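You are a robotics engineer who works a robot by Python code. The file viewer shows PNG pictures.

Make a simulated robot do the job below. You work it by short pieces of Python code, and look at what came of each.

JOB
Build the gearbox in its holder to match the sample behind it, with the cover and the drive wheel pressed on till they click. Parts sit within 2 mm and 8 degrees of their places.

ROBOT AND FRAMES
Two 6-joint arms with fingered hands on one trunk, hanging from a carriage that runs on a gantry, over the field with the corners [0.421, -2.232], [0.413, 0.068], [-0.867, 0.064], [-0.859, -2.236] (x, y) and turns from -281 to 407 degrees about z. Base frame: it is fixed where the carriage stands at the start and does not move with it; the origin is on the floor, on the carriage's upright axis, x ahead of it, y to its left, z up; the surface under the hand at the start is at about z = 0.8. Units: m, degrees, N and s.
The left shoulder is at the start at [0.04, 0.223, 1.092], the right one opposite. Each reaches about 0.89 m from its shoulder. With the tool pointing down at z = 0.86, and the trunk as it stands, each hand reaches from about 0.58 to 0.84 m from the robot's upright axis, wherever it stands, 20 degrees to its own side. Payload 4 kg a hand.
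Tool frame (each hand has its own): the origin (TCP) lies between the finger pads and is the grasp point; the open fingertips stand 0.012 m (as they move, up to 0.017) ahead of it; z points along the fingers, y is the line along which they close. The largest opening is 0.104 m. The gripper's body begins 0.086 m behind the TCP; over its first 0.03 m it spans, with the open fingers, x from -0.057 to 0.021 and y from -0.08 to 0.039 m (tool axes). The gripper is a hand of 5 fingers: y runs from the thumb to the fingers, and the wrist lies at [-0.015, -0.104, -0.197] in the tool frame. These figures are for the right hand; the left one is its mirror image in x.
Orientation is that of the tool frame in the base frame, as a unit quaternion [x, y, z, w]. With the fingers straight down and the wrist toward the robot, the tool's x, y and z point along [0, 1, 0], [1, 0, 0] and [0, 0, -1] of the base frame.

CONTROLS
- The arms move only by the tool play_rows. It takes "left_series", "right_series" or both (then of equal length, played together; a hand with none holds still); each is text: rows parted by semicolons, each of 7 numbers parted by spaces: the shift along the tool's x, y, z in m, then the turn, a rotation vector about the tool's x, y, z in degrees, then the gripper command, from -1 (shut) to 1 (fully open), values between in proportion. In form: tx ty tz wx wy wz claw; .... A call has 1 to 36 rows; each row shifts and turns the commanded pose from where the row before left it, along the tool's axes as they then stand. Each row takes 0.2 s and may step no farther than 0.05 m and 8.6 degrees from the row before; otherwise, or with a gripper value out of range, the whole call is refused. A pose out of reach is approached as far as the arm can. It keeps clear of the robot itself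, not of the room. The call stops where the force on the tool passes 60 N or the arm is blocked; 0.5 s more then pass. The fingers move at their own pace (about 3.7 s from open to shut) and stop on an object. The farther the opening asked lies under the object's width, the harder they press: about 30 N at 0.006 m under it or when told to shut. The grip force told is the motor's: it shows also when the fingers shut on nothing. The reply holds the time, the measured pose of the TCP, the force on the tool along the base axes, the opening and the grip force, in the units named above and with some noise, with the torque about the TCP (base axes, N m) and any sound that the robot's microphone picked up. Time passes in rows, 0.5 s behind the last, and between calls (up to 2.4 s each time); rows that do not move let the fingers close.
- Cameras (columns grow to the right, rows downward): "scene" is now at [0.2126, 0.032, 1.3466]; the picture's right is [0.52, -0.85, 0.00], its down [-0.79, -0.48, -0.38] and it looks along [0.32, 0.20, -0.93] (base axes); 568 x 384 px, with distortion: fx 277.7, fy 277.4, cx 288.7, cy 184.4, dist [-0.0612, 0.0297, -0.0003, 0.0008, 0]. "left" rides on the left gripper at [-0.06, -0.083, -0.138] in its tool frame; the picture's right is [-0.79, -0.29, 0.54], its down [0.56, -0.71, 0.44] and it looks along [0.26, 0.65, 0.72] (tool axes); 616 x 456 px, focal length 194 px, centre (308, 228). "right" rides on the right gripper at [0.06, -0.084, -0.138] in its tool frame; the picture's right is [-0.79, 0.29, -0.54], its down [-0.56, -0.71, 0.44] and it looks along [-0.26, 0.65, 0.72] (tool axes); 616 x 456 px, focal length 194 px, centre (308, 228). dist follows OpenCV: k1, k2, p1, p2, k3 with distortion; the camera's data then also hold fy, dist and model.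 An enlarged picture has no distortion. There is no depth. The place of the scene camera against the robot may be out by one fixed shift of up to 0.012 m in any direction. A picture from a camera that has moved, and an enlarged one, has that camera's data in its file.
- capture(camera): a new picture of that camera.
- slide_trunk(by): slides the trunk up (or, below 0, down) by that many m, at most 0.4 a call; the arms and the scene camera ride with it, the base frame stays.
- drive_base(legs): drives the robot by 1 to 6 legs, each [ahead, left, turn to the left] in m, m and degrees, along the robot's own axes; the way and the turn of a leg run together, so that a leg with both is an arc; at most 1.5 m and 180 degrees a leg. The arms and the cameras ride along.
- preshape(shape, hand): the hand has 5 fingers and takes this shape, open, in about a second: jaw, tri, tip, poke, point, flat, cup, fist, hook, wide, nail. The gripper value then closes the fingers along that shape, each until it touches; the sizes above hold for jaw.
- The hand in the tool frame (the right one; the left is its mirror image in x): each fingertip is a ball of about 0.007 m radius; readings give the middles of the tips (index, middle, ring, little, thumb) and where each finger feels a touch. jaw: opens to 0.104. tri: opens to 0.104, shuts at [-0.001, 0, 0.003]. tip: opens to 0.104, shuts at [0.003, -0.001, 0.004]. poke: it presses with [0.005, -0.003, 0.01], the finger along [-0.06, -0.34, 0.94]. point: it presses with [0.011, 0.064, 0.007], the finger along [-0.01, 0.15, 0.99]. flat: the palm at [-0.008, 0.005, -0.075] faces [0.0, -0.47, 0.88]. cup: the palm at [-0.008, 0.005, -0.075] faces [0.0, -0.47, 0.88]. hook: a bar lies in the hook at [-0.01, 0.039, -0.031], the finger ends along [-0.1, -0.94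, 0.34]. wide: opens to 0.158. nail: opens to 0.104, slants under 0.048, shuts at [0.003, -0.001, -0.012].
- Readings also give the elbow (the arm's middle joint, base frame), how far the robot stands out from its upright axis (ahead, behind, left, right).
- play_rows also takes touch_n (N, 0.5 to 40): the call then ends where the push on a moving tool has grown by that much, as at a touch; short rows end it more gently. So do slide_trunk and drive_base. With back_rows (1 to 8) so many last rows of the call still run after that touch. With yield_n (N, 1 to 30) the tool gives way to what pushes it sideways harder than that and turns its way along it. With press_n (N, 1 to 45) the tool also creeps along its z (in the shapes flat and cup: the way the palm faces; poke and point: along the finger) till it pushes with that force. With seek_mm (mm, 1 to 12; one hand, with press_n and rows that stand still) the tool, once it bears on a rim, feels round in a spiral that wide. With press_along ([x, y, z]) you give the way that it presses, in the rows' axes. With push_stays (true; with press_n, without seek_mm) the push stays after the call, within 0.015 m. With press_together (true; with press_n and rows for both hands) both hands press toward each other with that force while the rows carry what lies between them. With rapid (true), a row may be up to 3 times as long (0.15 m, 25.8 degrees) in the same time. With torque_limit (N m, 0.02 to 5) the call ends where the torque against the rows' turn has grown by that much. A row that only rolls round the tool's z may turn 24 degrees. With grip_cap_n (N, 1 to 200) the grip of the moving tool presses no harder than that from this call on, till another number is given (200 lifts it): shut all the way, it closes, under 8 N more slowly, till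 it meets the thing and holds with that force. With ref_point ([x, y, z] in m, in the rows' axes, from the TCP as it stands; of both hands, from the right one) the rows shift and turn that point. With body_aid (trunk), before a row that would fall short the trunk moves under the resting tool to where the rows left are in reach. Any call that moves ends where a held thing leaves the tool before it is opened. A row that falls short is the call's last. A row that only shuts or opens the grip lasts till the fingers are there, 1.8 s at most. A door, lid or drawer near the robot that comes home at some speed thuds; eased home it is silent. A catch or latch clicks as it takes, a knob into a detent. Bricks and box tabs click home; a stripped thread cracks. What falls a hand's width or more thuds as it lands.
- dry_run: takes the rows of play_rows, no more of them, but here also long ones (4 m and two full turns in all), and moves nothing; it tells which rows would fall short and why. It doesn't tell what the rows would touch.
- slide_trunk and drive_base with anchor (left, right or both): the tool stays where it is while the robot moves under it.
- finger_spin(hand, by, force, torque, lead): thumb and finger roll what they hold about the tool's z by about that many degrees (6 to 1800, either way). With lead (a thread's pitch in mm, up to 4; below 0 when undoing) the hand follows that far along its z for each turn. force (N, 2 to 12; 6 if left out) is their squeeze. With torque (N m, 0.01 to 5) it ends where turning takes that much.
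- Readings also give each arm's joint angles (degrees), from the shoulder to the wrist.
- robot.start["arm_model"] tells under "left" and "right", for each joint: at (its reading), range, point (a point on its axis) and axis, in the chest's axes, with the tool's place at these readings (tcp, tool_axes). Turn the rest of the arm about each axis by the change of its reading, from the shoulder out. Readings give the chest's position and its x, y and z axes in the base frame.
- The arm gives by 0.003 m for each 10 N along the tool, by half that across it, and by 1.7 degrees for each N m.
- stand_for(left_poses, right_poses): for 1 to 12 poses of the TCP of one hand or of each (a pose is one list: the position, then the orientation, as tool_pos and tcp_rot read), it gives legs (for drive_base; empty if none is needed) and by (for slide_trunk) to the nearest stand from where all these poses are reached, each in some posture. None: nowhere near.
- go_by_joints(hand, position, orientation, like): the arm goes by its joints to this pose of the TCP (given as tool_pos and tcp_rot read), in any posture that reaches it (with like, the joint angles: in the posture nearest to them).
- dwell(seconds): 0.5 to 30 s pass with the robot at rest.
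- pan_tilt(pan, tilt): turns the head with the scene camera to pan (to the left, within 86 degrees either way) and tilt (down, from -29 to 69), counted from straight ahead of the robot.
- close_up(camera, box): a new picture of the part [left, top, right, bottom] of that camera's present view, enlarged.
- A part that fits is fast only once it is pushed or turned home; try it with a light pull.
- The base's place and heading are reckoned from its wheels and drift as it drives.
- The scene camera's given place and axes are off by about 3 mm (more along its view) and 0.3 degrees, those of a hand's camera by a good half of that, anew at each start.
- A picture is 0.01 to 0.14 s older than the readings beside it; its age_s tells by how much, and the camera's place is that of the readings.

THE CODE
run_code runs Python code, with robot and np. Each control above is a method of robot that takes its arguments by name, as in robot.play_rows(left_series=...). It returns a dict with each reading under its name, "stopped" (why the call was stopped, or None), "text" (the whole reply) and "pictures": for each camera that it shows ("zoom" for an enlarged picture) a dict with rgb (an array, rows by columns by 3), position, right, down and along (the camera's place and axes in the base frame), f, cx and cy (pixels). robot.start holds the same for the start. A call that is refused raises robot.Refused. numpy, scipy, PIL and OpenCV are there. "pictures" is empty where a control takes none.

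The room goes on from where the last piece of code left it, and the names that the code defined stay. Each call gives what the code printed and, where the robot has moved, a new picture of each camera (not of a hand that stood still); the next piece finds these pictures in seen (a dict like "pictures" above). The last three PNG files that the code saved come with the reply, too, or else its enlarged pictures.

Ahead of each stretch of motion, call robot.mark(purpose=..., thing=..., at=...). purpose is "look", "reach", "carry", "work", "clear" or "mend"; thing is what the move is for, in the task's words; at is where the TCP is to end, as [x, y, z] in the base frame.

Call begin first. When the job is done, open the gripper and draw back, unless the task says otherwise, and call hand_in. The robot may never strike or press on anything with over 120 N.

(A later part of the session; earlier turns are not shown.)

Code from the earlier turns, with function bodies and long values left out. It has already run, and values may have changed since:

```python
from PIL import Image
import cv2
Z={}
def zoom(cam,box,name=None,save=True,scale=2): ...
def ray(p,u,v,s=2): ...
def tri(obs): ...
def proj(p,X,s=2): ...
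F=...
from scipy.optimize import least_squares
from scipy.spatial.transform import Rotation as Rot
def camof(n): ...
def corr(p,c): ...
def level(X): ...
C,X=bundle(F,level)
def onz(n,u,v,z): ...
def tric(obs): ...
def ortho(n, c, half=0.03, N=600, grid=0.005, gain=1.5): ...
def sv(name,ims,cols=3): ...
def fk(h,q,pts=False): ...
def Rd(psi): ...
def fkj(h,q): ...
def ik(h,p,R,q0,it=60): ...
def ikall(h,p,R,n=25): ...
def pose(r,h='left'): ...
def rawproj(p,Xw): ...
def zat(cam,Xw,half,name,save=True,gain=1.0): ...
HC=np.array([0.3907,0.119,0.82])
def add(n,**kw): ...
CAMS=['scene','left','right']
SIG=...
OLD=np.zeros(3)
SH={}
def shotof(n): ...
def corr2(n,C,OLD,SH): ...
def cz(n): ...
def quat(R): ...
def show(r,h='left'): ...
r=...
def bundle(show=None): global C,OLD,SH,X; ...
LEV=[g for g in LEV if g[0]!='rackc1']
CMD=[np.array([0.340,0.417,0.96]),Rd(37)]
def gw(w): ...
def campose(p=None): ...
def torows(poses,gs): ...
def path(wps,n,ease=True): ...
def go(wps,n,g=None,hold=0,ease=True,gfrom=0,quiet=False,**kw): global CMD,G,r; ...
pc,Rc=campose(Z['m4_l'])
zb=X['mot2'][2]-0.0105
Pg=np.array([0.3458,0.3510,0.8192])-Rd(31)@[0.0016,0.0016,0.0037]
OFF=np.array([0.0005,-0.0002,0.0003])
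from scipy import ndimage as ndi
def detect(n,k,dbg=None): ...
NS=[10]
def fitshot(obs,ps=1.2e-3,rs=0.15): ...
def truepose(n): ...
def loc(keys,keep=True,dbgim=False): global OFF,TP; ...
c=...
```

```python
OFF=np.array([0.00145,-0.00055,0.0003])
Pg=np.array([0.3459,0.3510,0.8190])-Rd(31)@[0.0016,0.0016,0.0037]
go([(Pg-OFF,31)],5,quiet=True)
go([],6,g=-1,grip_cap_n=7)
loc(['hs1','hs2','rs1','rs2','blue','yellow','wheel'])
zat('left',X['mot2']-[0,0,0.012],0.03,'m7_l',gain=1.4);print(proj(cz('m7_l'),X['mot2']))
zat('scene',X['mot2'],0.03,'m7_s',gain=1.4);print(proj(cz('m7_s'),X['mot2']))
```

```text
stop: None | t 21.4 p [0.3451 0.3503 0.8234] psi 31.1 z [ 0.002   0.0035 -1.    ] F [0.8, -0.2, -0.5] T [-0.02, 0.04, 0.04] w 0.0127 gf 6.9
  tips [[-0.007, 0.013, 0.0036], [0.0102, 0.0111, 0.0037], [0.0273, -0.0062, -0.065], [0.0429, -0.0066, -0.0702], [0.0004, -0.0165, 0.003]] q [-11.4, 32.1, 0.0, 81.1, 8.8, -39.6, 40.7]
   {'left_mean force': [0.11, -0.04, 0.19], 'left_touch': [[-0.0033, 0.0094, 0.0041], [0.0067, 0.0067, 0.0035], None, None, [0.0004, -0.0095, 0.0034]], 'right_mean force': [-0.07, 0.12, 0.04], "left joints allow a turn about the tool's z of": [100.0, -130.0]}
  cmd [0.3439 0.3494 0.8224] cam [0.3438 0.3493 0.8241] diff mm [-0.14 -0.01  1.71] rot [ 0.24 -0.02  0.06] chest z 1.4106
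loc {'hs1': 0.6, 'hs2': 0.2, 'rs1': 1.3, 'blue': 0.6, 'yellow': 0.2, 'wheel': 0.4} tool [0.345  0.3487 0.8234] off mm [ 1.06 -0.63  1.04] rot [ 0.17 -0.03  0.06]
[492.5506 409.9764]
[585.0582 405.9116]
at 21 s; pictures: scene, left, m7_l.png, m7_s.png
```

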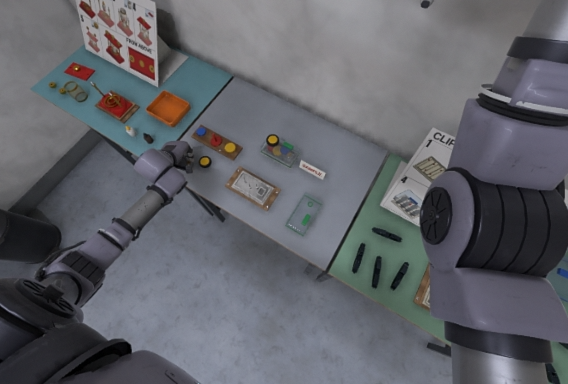

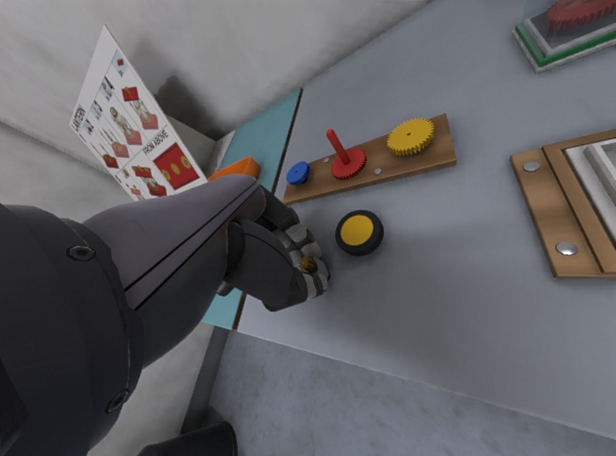

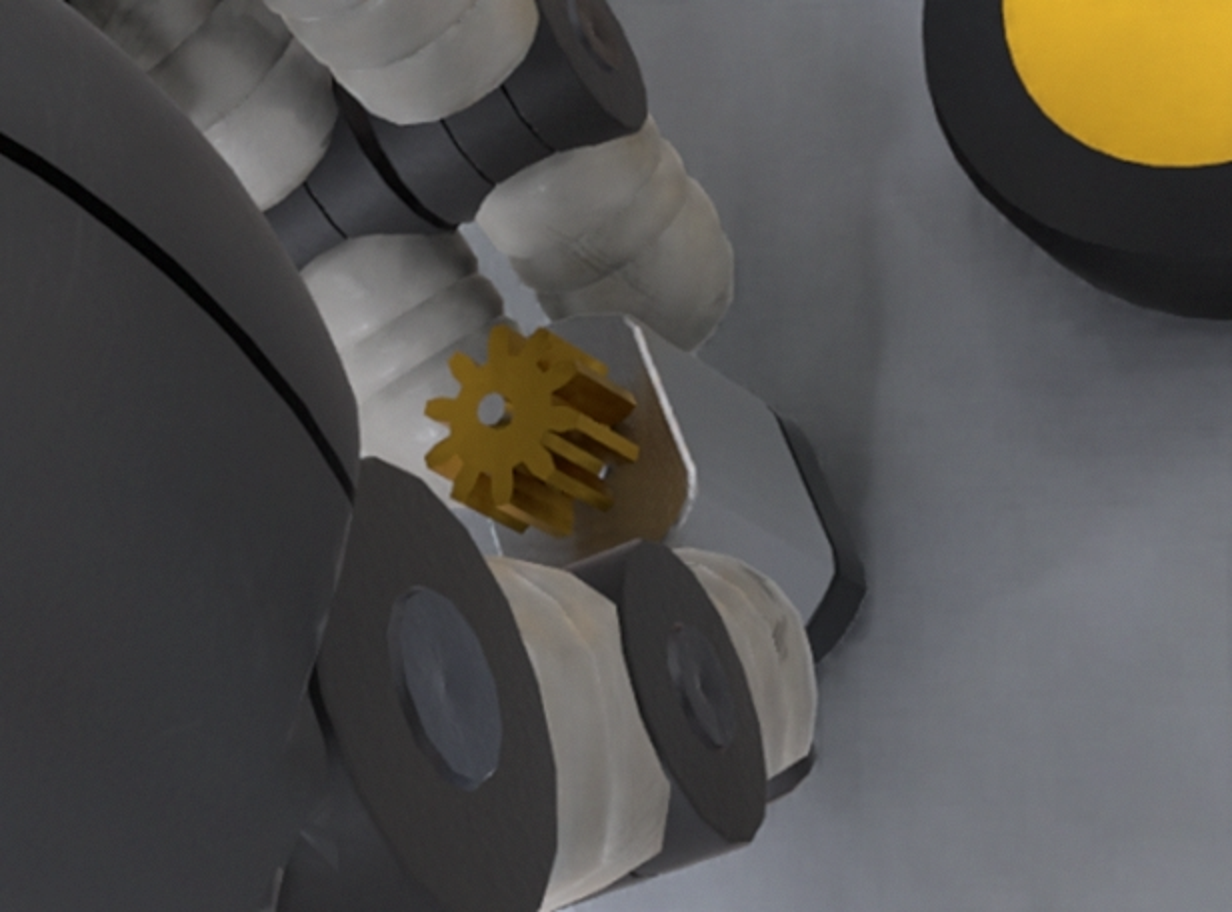

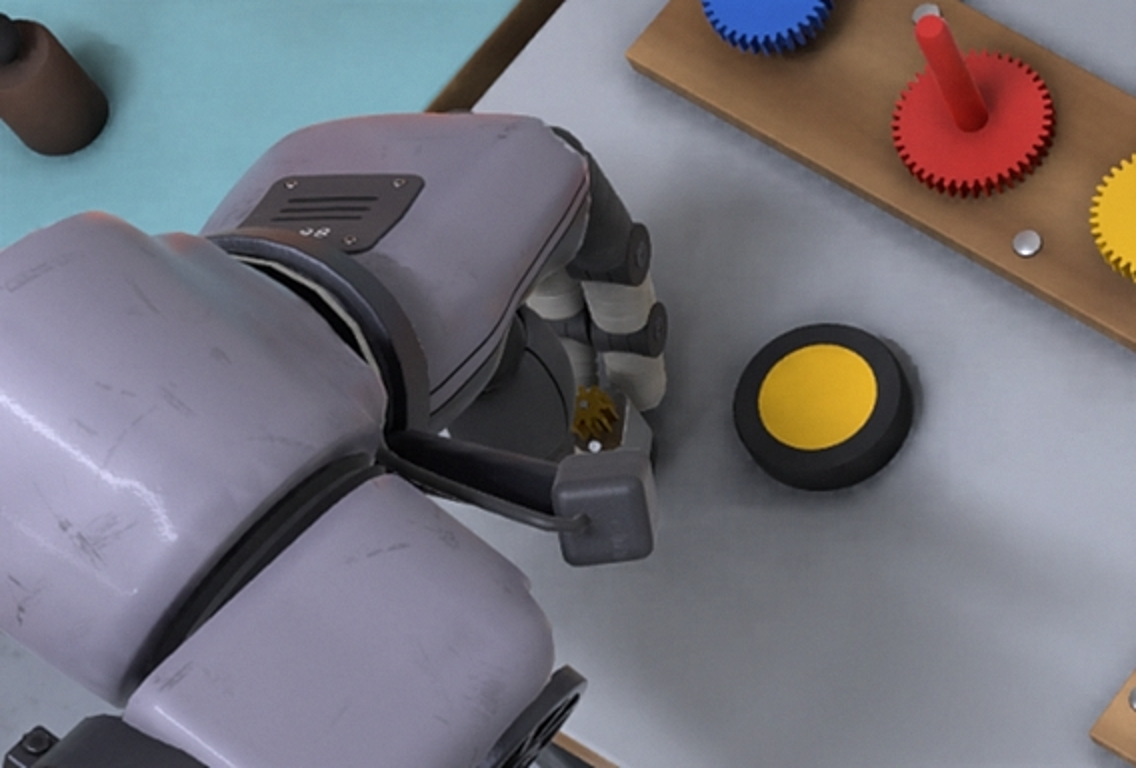

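```python
add('m7_l',mot2=(491,410))
SIG['left']=SIG['right']=np.array([.0015,.0015,.0035]+[np.radians(.17)]*3)
TOUCH=[('m7_l','mot2',np.array([0.0002,0.0]),np.array([0.0004,0.0006]))]
TIPOBS=[('m4_l',[-0.0077,0.0236,0.004],(458,95)),('m4_l',[0.0105,0.0231,0.0041],(306,199))]
from scipy.sparse import lil_matrix
def bundle(show=None,verbose=False):
    global C,X,OLD,SH
    keys=list(F);X0=np.array([X[k] if k in X else (tric(F[k])[0] if len(F[k])>1 else onz(*F[k][0],0.81)) for k in keys])
    names=sorted({o[0] for k in keys for o in F[k]});so={n:shotof(n) for n in names};shots=sorted(set(so.values()));rep={so[n]:n for n in names}
    ob={}
    for s in shots:
        L=[(i,(o[1]/2-Z[o[0]]['cx'])/Z[o[0]]['f'],(o[2]/2-Z[o[0]]['cy'])/Z[o[0]]['f'],np.hypot(0.65/Z[o[0]]['f'],0.0001/((X0[i]-Z[o[0]]['position'])@Z[o[0]]['along']))) for i,k in enumerate(keys) for o in F[k] if so[o[0]]==s]
        L=np.array(L);ob[s]=(L[:,0].astype(int),L[:,1:3],L[:,3:4])
    ns=21+6*len(shots);ssig=np.concatenate([[3e-4]*3+[np.radians(.03)]*3 if s[0]=='scene' else [.8e-3]*3+[np.radians(.12)]*3 for s in shots])
    tipW=[(n,campose(Z[n])[0]+campose(Z[n])[1]@t,np.array(uv)) for n,t,uv in TIPOBS]
    def un(x): return {c:x[6*i:6*i+6] for i,c in enumerate(CAMS)},x[18:21],dict(zip(shots,x[21:ns].reshape(-1,6))),x[ns:].reshape(-1,3)
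    def res(x):
        C_,O_,S_,X_=un(x)
        r=[C_[c]/SIG[c] for c in CAMS]+[O_/[.005,.005,.01],x[21:ns]/ssig]
        for s in shots:
            i,uv,sg=ob[s];q=corr2(rep[s],C_,O_,S_);d=X_[i]-q['position'];w=d@q['along']
            r.append(((np.stack([d@q['right']/w,d@q['down']/w],1)-uv)/sg).ravel())
        for g in LEV:
            z=np.array([X_[keys.index(k),2] for k in g if k in keys]);r.append((z-z.mean())/0.0001)
        for n,k,xy,sg in TOUCH:
            p,R=campose(corr(Z[n],S_[shotof(n)]));r.append(((R.T@(X_[keys.index(k)]-p))[:len(xy)]-xy)/sg)
        for n,W,uv in tipW: r.append((proj(corr(Z[n],C_['left']),W)-uv)/8)
        return np.concatenate(r)
    s=least_squares(res,np.r_[np.concatenate([C[c] for c in CAMS]),OLD,np.concatenate([SH.get(s,np.zeros(6)) for s in shots]),X0.ravel()],x_scale=1e-3,loss='soft_l1',f_scale=2,max_nfev=15)
    C,OLD,S2,X_=un(s.x);SH.update(S2);X.update(zip(keys,X_))
    for c in CAMS: print(c,C[c][:3]*1000,np.degrees(C[c][3:]))
    if verbose:
        for k in shots: print(k[0],np.array(k[1:]),np.round(SH[k][:3]*1000,1),np.round(np.degrees(SH[k][3:]),2))
    print('old',OLD,'cost',s.cost)
    for k in (show or keys): print(k,X[k],[round(float(np.linalg.norm(proj(cz(n),X[k])-[u,v])),1) for n,u,v in F[k]])
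bundle(['mot2','blue','yellow','redtop','wheel','rs1','hs1','hs2','pin1','pin2','pin3','so1','so3','cc2'],True)
def intool(n,W): p,R=truepose(n);return (np.array(W)-p)@R
print(intool('m7_l',X['mot2']),truepose('m7_l')[0]-CMD[0])
def canvas(n,gain=1.4):
    z=Z[n]['rgb'];return cv2.resize(np.clip(z*gain,0,255).astype(np.uint8),None,fx=2,fy=2,interpolation=cv2.INTER_CUBIC)
def poly(im,n,P,col=(0,255,0),closed=True): cv2.polylines(im,[np.round((proj(cz(n),np.array(P))-.5)*16).astype(np.int32)],closed,col,1,cv2.LINE_AA,4)
def circ(c,rad,nrm=(0,0,1),N=72):
    nrm=np.array(nrm,float);nrm/=np.linalg.norm(nrm);a=np.cross([0,1,0],nrm);a/=np.linalg.norm(a);b=np.cross(nrm,a);t=np.linspace(0,2*np.pi,N,endpoint=False)
    return np.array(c)+rad*(np.outer(np.cos(t),a)+np.outer(np.sin(t),b))
def balls(im,n,tips,rad=0.007):
    p,R=truepose(n)
    for t in tips: W=p+R@np.array(t);poly(im,n,circ(W,rad,W-cz(n)['position']))
im=canvas('m7_l');balls(im,'m7_l',[r['left_fingertips'][i] for i in (0,1,4)])
for dz in (0.0095,0.0335): poly(im,'m7_l',circ(X['mot2']-[0,0,dz],0.01),(255,0,0))
Image.fromarray(im).save('o1.png')
im=canvas('m4_l');balls(im,'m4_l',[[-0.0077,0.0236,0.004],[0.0105,0.0231,0.0041],[-0.0007,-0.0222,0.0032]]);Image.fromarray(im).save('o2.png')
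```

```text
scene [-5.703  -1.0507 -1.9858] [ 0.1589  0.184  -0.0234]
left [ 1.0151 -0.1749 -3.5962] [-0.1745 -0.0102  0.0073]
right [-0.122   0.2875  0.227 ] [-0.0345  0.0504  0.0205]
left [0.112 0.035 1.551] [-0.2 -0.1 -0.3] [ 0.01 -0.03  0.08]
left [0.162 0.231 1.231] [-0.4 -0.1  0. ] [-0.04 -0.05 -0.02]
left [0.303 0.254 0.962] [ 0.5 -0.5  0.5] [0.01 0.04 0.01]
left [0.306 0.254 0.989] [0.3 0.6 0.3] [-0.13 -0.06 -0.11]
left [0.309 0.321 0.999] [-0.3  0.1 -0.1] [0.02 0.05 0.05]
left [0.31  0.319 1.098] [ 0.1  0.1 -0.6] [0.03 0.02 0.01]
right [ 0.505 -0.07   1.59 ] [0.  0.2 0.1] [-0.06  0.05  0.08]
right [0.556 0.125 1.269] [-0.  -0.1 -0.1] [ 0.04 -0.02 -0.07]
scene [ 0.162 -0.164  1.666] [-0.  -0.   0.1] [ 0.   -0.01 -0.01]
scene [0.213 0.032 1.347] [ 0.   0.  -0.1] [0.   0.01 0.01]
old [-0.0006 -0.0008 -0.0003] cost 67.79672422848105
mot2 [0.3445 0.3492 0.8352] [0.3, 1.7, 0.7, 0.5]
blue [0.4674 0.3919 0.826 ] [0.5, 0.1, 0.4, 0.6, 0.9, 0.4, 0.6]
yellow [0.4683 0.264  0.8234] [0.5, 0.5, 0.2, 0.3, 0.1, 0.2, 0.4, 0.4]
redtop [0.4675 0.3278 0.8587] [1.4, 1.5, 0.6, 0.5, 1.5, 4.2, 1.2]
wheel [0.3819 0.313  0.8133] [1.8, 2.2, 0.7, 1.9, 1.5, 1.6, 2.9, 2.7, 0.6]
rs1 [0.447  0.2959 0.8097] [0.6, 0.7, 0.2, 0.3, 0.5, 1.0, 3.9, 0.1, 1.3]
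hs1 [0.4176 0.1956 0.8071] [0.6, 1.0, 1.1, 1.7, 1.6, 0.8, 1.1, 0.8, 0.8]
hs2 [0.3595 0.1954 0.807 ] [0.4, 1.2, 0.7, 0.4, 1.0, 0.2]
pin1 [0.3917 0.1474 0.8471] [0.7, 1.0, 1.8, 0.4]
pin2 [0.3838 0.1226 0.8471] [1.0, 1.3, 1.6, 0.1]
pin3 [0.3937 0.1008 0.8471] [0.6, 0.4, 2.1, 0.5]
so1 [0.4022 0.0911 0.822 ] [2.6, 1.8, 1.7, 2.8, 2.2]
so3 [0.3753 0.0694 0.822 ] [0.9, 0.3, 0.7, 0.7, 0.7]
cc2 [ 0.3362 -0.1091  0.8039] [0.7, 0.8, 1.5]
[ 0.0002  0.     -0.0115] [ 0.0007 -0.0003  0.0013]
at 21 s; pictures: o1.png, o2.png
```

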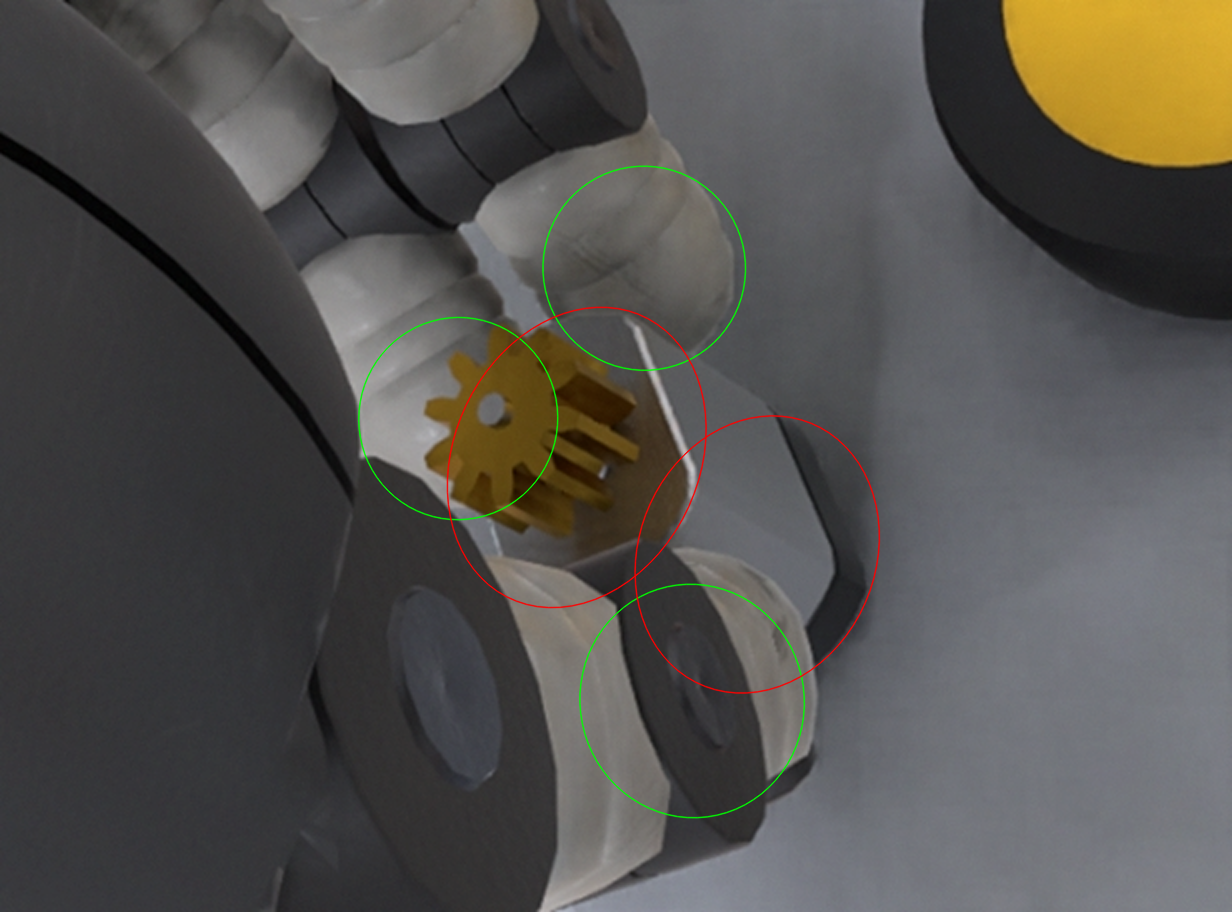

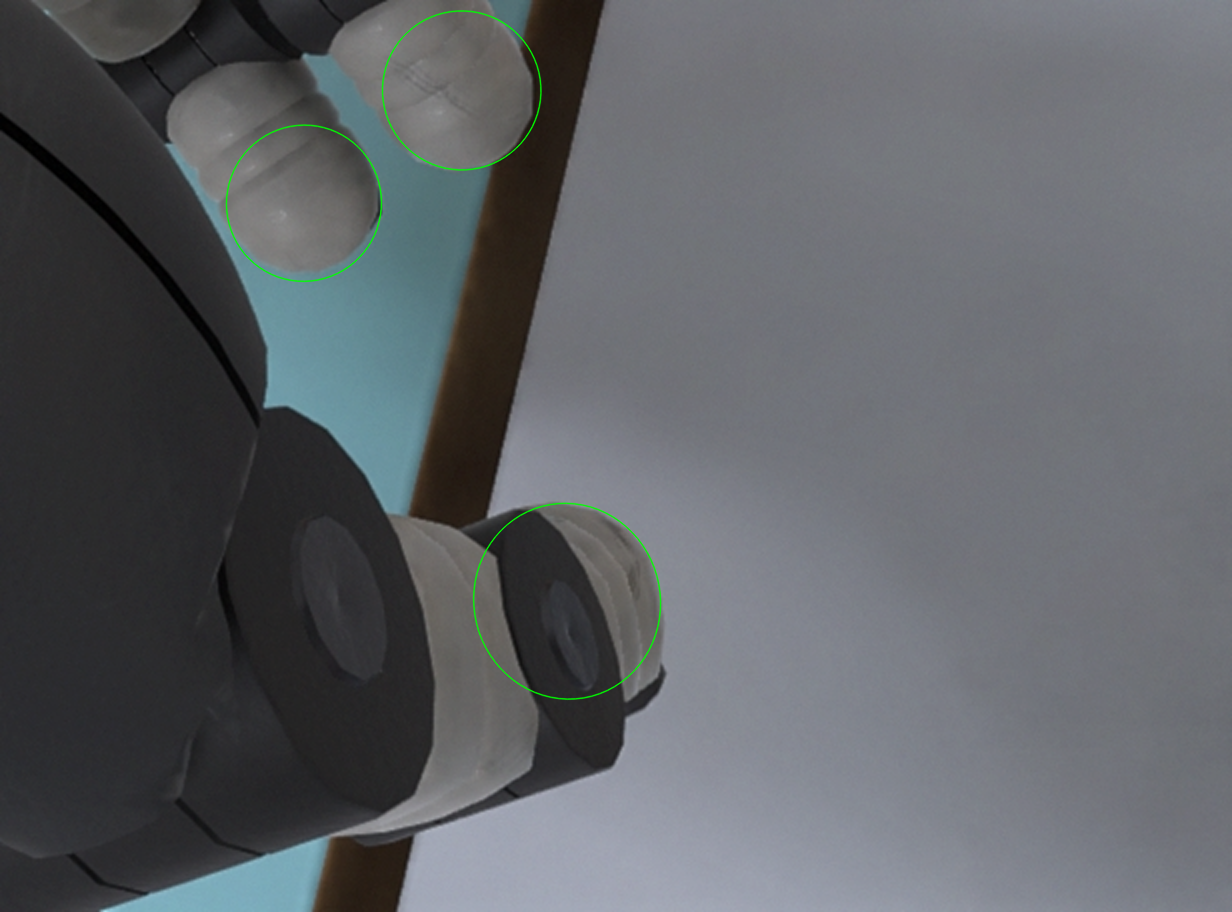

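```python
TOUCH[0]=('m7_l','mot2',np.array([0.0002,0.0006]),np.array([0.0006,0.0008]))
def sock(): return np.mean([X['so%d'%i] for i in (1,2,3,4)],0)
d=(X['hs1']+X['hs2']-X['hs3']-X['hs4']);HY=np.degrees(np.arctan2(d[1],d[0]))-90;print(HY,sock())
OFF=np.array([0.0007,-0.0003,0.0008])
S=sock()
robot.mark(purpose='carry',thing='motor',at=[S[0],S[1],0.833])
p=CMD[0]
go([(p+[0,0,0.02],31),([0.352,0.30,0.888],26),([0.385,0.105,0.892],3),(np.array([S[0],S[1],0.872])-OFF,HY),(np.array([S[0],S[1],0.851])-OFF,HY)],20,hold=1,grip_cap_n=12)
loc(['hs1','hs2','hs3','hs4','rs1','yellow','cring'],dbgim=False)
zat('left',TP[0]-[0,0,0.012],0.035,'m8_l',gain=1.3)
print('motor top pred',proj(cz('m8_l'),TP[0]+TP[1]@intool('m7_l',X['mot2'])))
for k in ('so1','so2','so3','so4','wi3','wi4','pin3'): print(k,proj(cz('m8_l'),X[k]))
zat('right',TP[0]-[0,0,0.012],0.035,'m8_r');zat('scene',TP[0]-[0,0,0.012],0.035,'m8_s',gain=1.3)
```

```text
0.2789950060411712 [0.3888 0.0803 0.822 ]
stop: None | t 25.7 p [0.3882 0.0816 0.8503] psi 0.6 z [ 0.0042  0.0014 -1.    ] F [0.1, 0.4, -0.2] T [-0.02, -0.03, 0.01] w 0.0109 gf 12.0
  tips [[-0.007, 0.013, 0.0036], [0.0102, 0.0111, 0.0037], [0.0272, -0.0039, -0.0662], [0.0429, -0.0066, -0.0702], [0.0, -0.0151, 0.0035]] q [-7.8, 1.0, 0.0, 99.8, 0.5, -54.9, 0.9]
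   {'left_touch': [[-0.005, 0.0095, 0.0039], [0.0073, 0.0076, 0.0043], None, None, [-0.0001, -0.0104, 0.0037]], "left joints allow a turn about the tool's z of": [140.0, -60.0]}
  cmd [0.3881 0.0806 0.8502] cam [0.3883 0.0813 0.851 ] diff mm [0.18 0.7  0.79] rot [ 0.11 -0.26  0.34] chest z 1.4106
loc {'hs1': 1.1, 'hs2': 0.2, 'hs3': 1.6, 'hs4': 0.9, 'cring': 1.4} tool [0.3886 0.0805 0.8512] off mm [ 0.52 -0.1   0.98] rot [-0.03 -0.23  0.3 ]
motor top pred [421.8591 361.0264]
so1 [547.2437 434.3494]
so2 [645.4053 715.312 ]
so3 [870.9245 588.3394]
so4 [748.9948 308.3951]
wi3 [1037.1586  710.8918]
wi4 [778.8387 170.2511]
pin3 [315.881  495.2735]
at 26 s; pictures: scene, left, m8_l.png, m8_r.png, m8_s.png
```

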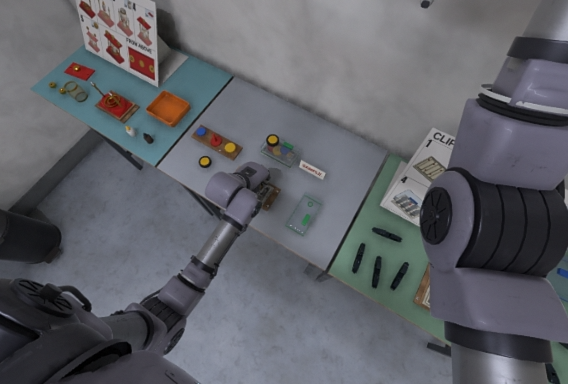

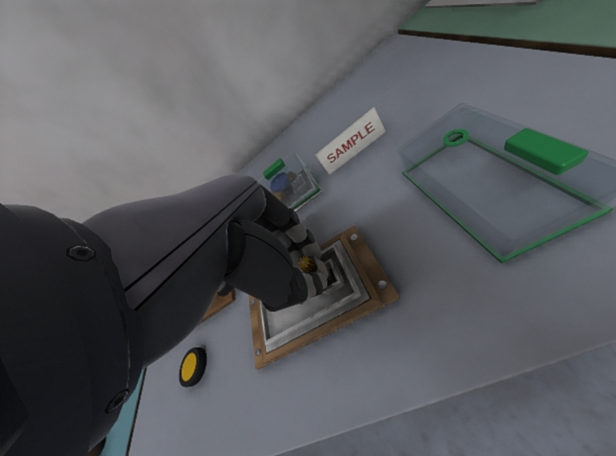

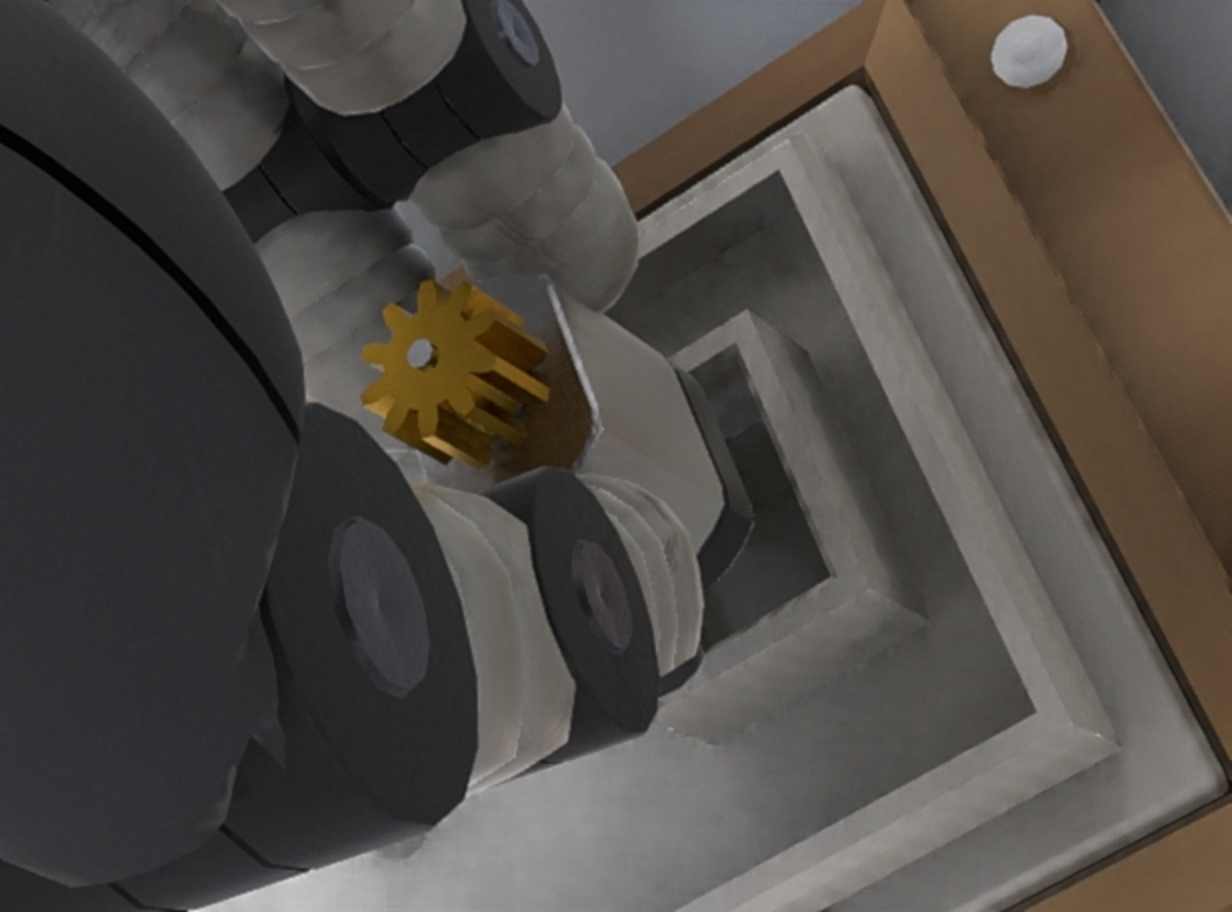

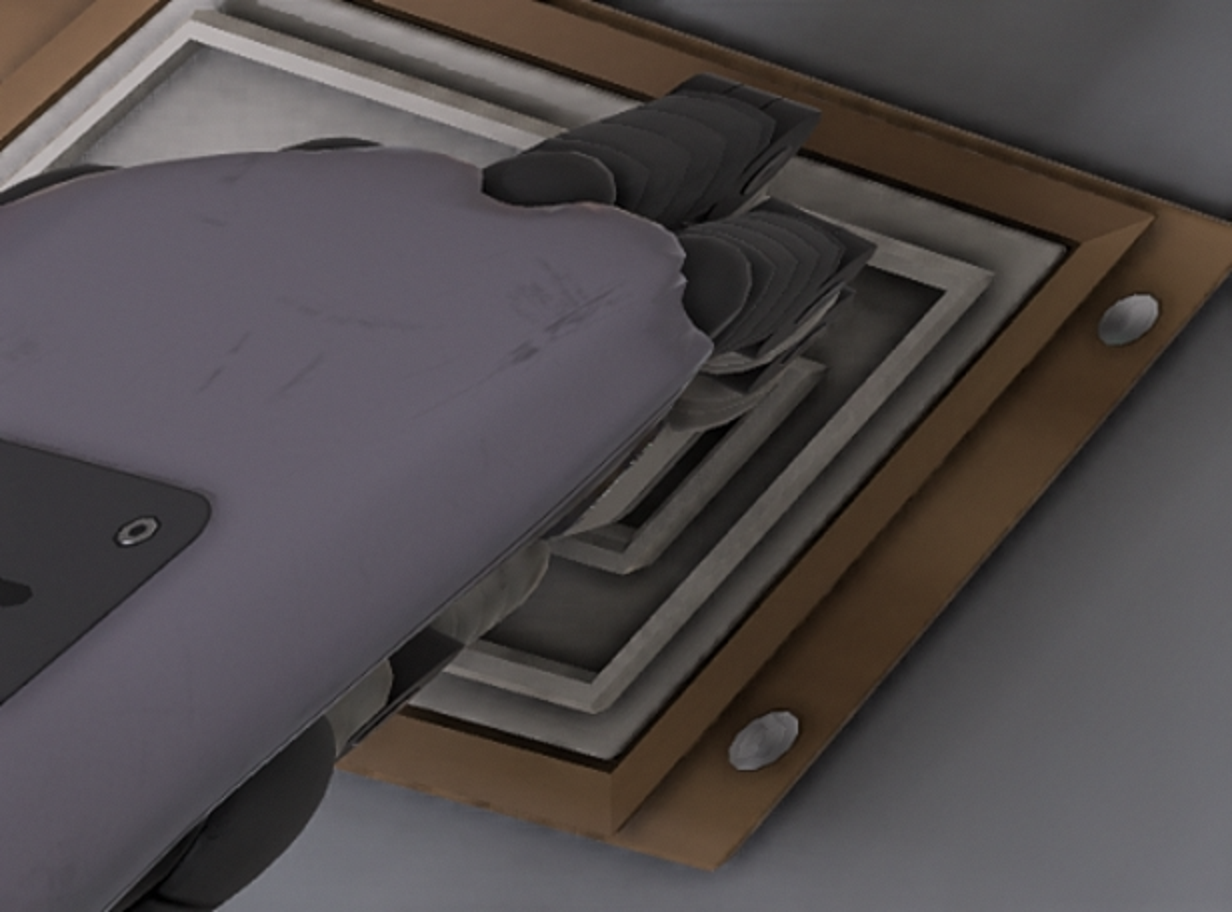

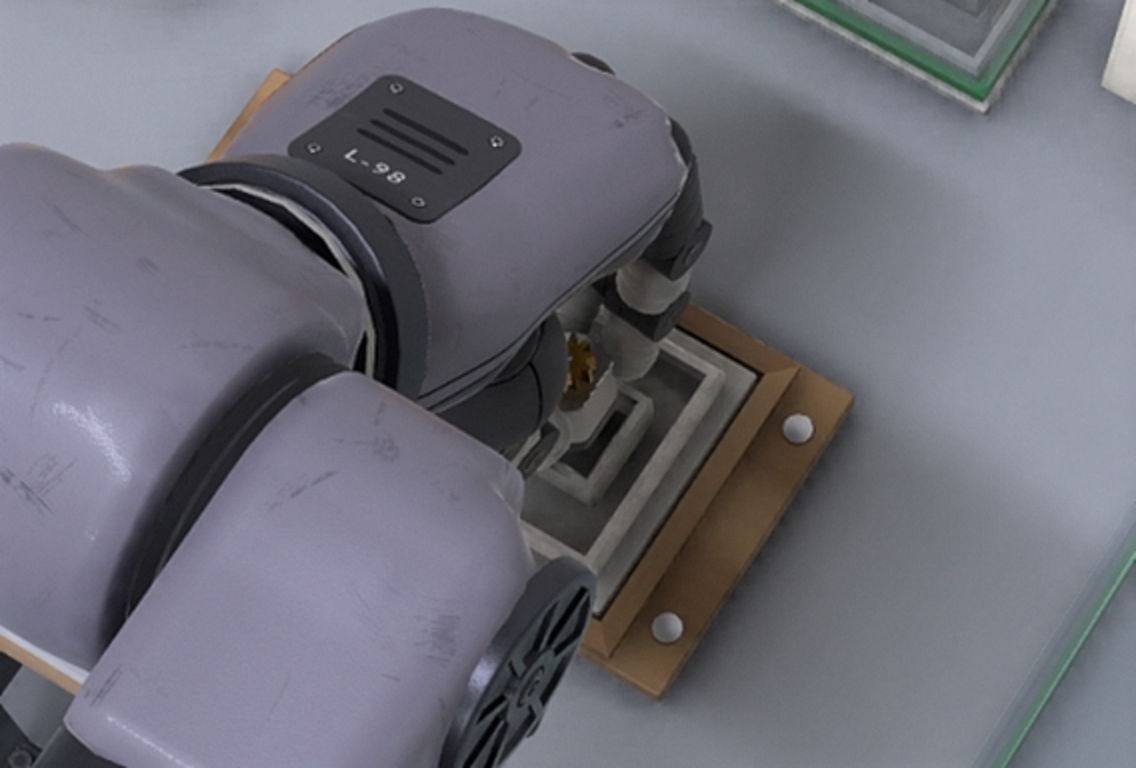

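```python
add('m8_l',so3=(871,587),so4=(748,309),wi3=(1036,711),wi4=(778,170))
bundle(['mot2','blue','yellow','redtop','wheel','hs1','hs2','hs3','hs4','pin1','pin2','pin3','so1','so3','cring'])
def toolz(n,u,v,z):
    p,R=truepose(n);o,d=ray(cz(n),u,v);o=(o-p)@R;d=d@R;return o+d*(z-o[2])/d[2]
mt=intool('m7_l',X['mot2']);print('top',mt,toolz('m8_l',422,353,mt[2]))
for a,b,dz in (((865,590),(752,520),0.0335),((793,420),(692,372),0.0335),((694,478),(599,425),0.0098),((634,319),(550,278),0.0098)):
    print(toolz('m7_l',*a,mt[2]+dz),toolz('m8_l',*b,mt[2]+dz))
print('socket in tool',intool('m8_l',sock()),truepose('m8_l')[0]-CMD[0])
print('floor z', [onz('m8_l',928,622,z) for z in (0.809,0.810,0.811)],X['so3'])
```

```text
scene [-5.6182 -1.2522 -1.2668] [ 0.161   0.1632 -0.0118]
left [ 1.0252 -0.2396 -2.8976] [-0.1783 -0.0076  0.0165]
right [-0.3342  0.2259  0.7782] [-0.0262  0.0295  0.0316]
old [-0.0007 -0.0007 -0.0003] cost 69.77127025930935
mot2 [0.3448 0.3497 0.8347] [0.3, 1.7, 0.7, 0.6]
blue [0.4677 0.3924 0.8255] [0.5, 0.0, 0.5, 0.6, 0.9, 0.4, 0.6]
yellow [0.4686 0.2644 0.8229] [0.5, 0.6, 0.2, 0.3, 0.2, 0.2, 0.4, 0.4]
redtop [0.4678 0.3282 0.8582] [1.4, 1.6, 0.6, 0.6, 1.5, 4.3, 1.2]
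wheel [0.3822 0.3135 0.8128] [1.8, 2.2, 0.7, 1.9, 1.5, 1.6, 2.9, 2.7, 0.7]
hs1 [0.4178 0.1961 0.8066] [0.4, 1.1, 1.1, 1.7, 1.4, 0.7, 0.9, 1.0, 1.0, 1.0]
hs2 [0.3597 0.1958 0.8065] [0.4, 1.2, 0.7, 0.4, 1.2, 0.3, 0.1]
hs3 [0.4186 0.04   0.8066] [0.8, 0.2, 1.1, 0.9, 0.2, 1.7, 1.2]
hs4 [0.3606 0.0397 0.8065] [1.3, 0.7, 1.7, 2.0, 0.2, 1.4, 0.6]
pin1 [0.392  0.1478 0.8466] [0.7, 1.0, 1.8, 0.3]
pin2 [0.3841 0.123  0.8466] [1.0, 1.3, 1.6, 0.1]
pin3 [0.394  0.1013 0.8466] [0.6, 0.4, 2.0, 0.5]
so1 [0.4024 0.0916 0.8214] [2.6, 1.9, 1.7, 2.8, 2.3]
so3 [0.3756 0.0698 0.8215] [0.7, 0.4, 0.6, 1.0, 0.9, 0.9]
cring [ 0.4277 -0.0788  0.8397] [0.3, 0.9, 0.6, 2.2, 1.3]
top [ 0.0004  0.0005 -0.0111] [ 0.0002  0.0011 -0.0111]
[-0.0063 -0.0065  0.0224] [-0.0063 -0.0065  0.0224]
[-0.0063  0.0078  0.0224] [-0.0065  0.0075  0.0224]
[-0.0068 -0.0056 -0.0013] [-0.0066 -0.0057 -0.0013]
[-0.0069  0.0069 -0.0013] [-0.0071  0.007  -0.0013]
socket in tool [-0.      0.0005  0.0296] [0.0003 0.0002 0.0008]
floor z [array([0.376 , 0.0703, 0.809 ]), array([0.3756, 0.07  , 0.81  ]), array([0.3752, 0.0697, 0.811 ])] [0.3756 0.0698 0.8215]
at 26 s; pictures: none, as the robot has not moved
```

```python
p=CMD[0]+[0.0001,-0.0004,0]
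go([([p[0],p[1],0.846],None),([p[0],p[1],0.8303],None)],10,touch_n=5,hold=2)
print(r['text'].split('\n')[0:2])
loc(['hs1','hs2','hs3','hs4','cring'],keep=False)
zat('left',TP[0]-[0,0,0.005],0.035,'m9_l',gain=1.3)
print('motor top pred',proj(cz('m9_l'),TP[0]+TP[1]@np.array([0.0002,0.0011,-0.0111])))
```

```text
stop: stopped in row 11 (left hand): the force on the tool changed by as much as was asked; the commanded pose now lies on the row's line, as far along as the tool got | t 28.4 p [0.3878 0.0801 0.8333] psi 0.6 z [ 0.0056  0.0029 -1.    ] F [-1.0, -1.1, 0.7] T [0.02, -0.02, -0.01] w 0.0114 gf 12.0
  tips [[-0.0074, 0.0119, 0.0039], [0.0102, 0.0111, 0.0037], [0.0272, -0.0039, -0.0662], [0.0429, -0.0066, -0.0702], [-0.0008, -0.0159, 0.0027]] q [-7.5, 0.7, 0.0, 96.3, 0.2, -51.7, 0.8]
   {'left_touch': [[-0.0038, 0.0083, 0.0042], [0.0084, 0.0076, 0.0043], None, None, [0.0002, -0.0115, 0.0031]], "left joints allow a turn about the tool's z of": [170.0, -60.0], 'stopped in row 11 (left hand)': "the force on the tool changed by as much as was asked; the commanded pose now lies on the row's line, as far along as the tool got"}
  cmd [0.3882 0.0802 0.8303] cam [0.3874 0.0794 0.8345] diff mm [-0.77 -0.75  4.15] rot [ 0.   -0.24  0.34] chest z 1.4105
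['time_s: 28.4', 'left_tool_pos: [0.3878, 0.0801, 0.8333]']
loc {'hs1': 0.9, 'hs2': 0.3, 'hs3': 0.7, 'hs4': 0.3, 'cring': 0.5} tool [0.3887 0.0797 0.8331] off mm [ 0.48 -0.4   2.78] rot [ 0.06 -0.26  0.32]
motor top pred [479.1056 378.9642]
at 28 s; pictures: scene, left, m9_l.png
```

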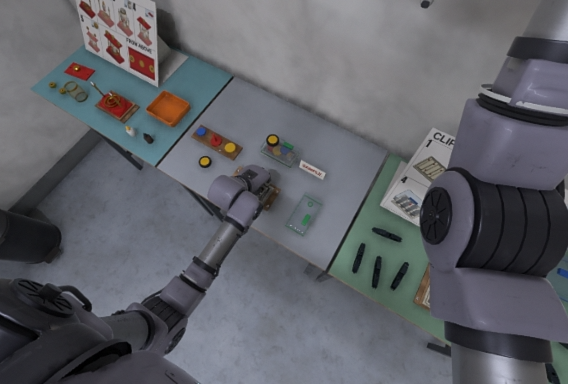

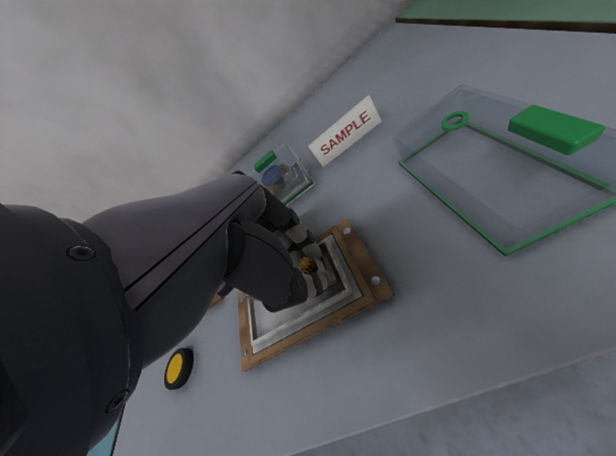

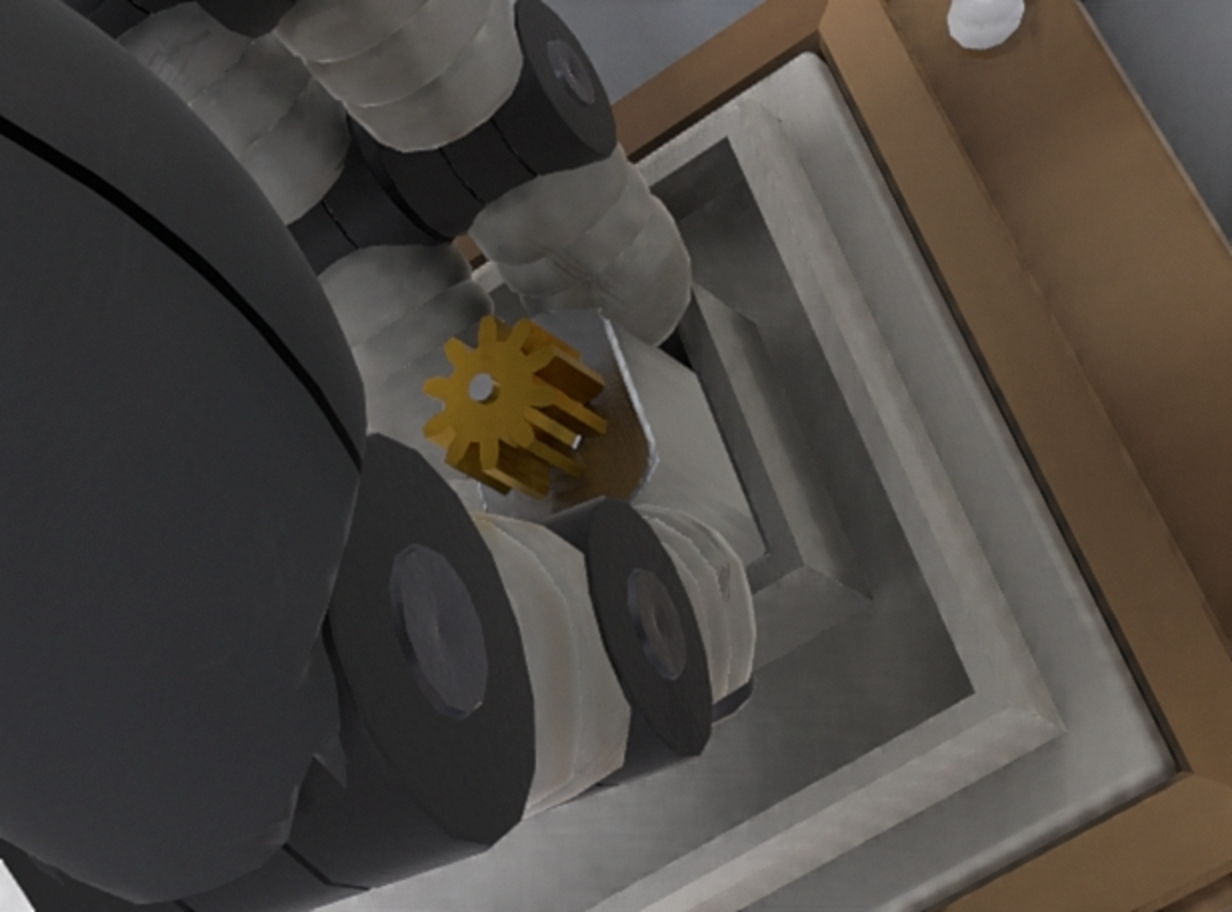

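```python
CMD[0][2]=0.8323
robot.mark(purpose='clear',thing='motor',at=[0.3885,0.08,0.87])
go([],3,g=gw(0.028),quiet=True)
robot.mark(purpose='reach',thing='red gear',at=[0.468,0.3282,0.818])
p=CMD[0];OFF=np.array([0.0005,-0.0003,0.0008]);Pr=np.array([0.468,0.3278,0.0])-OFF
go([(p+[0,0,0.03],None),([0.405,0.13,0.888],0),([0.462,0.30,0.89],0),(Pr+[0,0,0.872],0),(Pr+[0,0,0.84],0)],17,g=gw(0.052),gfrom=3,hold=1)
loc(['hs1','hs2','hs3','hs4','rs1','rs2','yellow','blue','wheel'])
zat('left',[0.468,0.328,0.82],0.04,'r1_l',gain=1.3)
zat('scene',HC,0.04,'h3_s',gain=1.3);zat('right',HC,0.04,'h3_r')
```

```text
stop: None | t 34.3 p [0.4655 0.3274 0.8402] psi 0.6 z [ 0.0042  0.0014 -1.    ] F [-0.2, -0.1, -0.4] T [0.0, -0.01, 0.0] w 0.0514 gf 0.1
  tips [[-0.007, 0.0318, 0.0031], [0.0094, 0.0332, 0.0028], [0.0259, -0.0071, -0.0555], [0.0424, -0.0096, -0.0622], [-0.0001, -0.0337, 0.0035]] q [13.6, 29.9, 0.0, 63.0, 40.5, -44.1, -18.2]
   {"left joints allow a turn about the tool's z of": [30.0, -110.0]}
  cmd [0.4675 0.3281 0.8392] cam [0.4668 0.3264 0.8405] diff mm [-0.74 -1.69  1.29] rot [-0.08 -0.26  0.62] chest z 1.4106
loc {'hs1': 0.6, 'rs1': 1.4, 'wheel': 1.1} tool [0.4659 0.3269 0.8409] off mm [-1.63 -1.18  1.66] rot [ 0.02 -0.27  0.71]
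at 34 s; pictures: scene, left, r1_l.png, h3_s.png, h3_r.png
```

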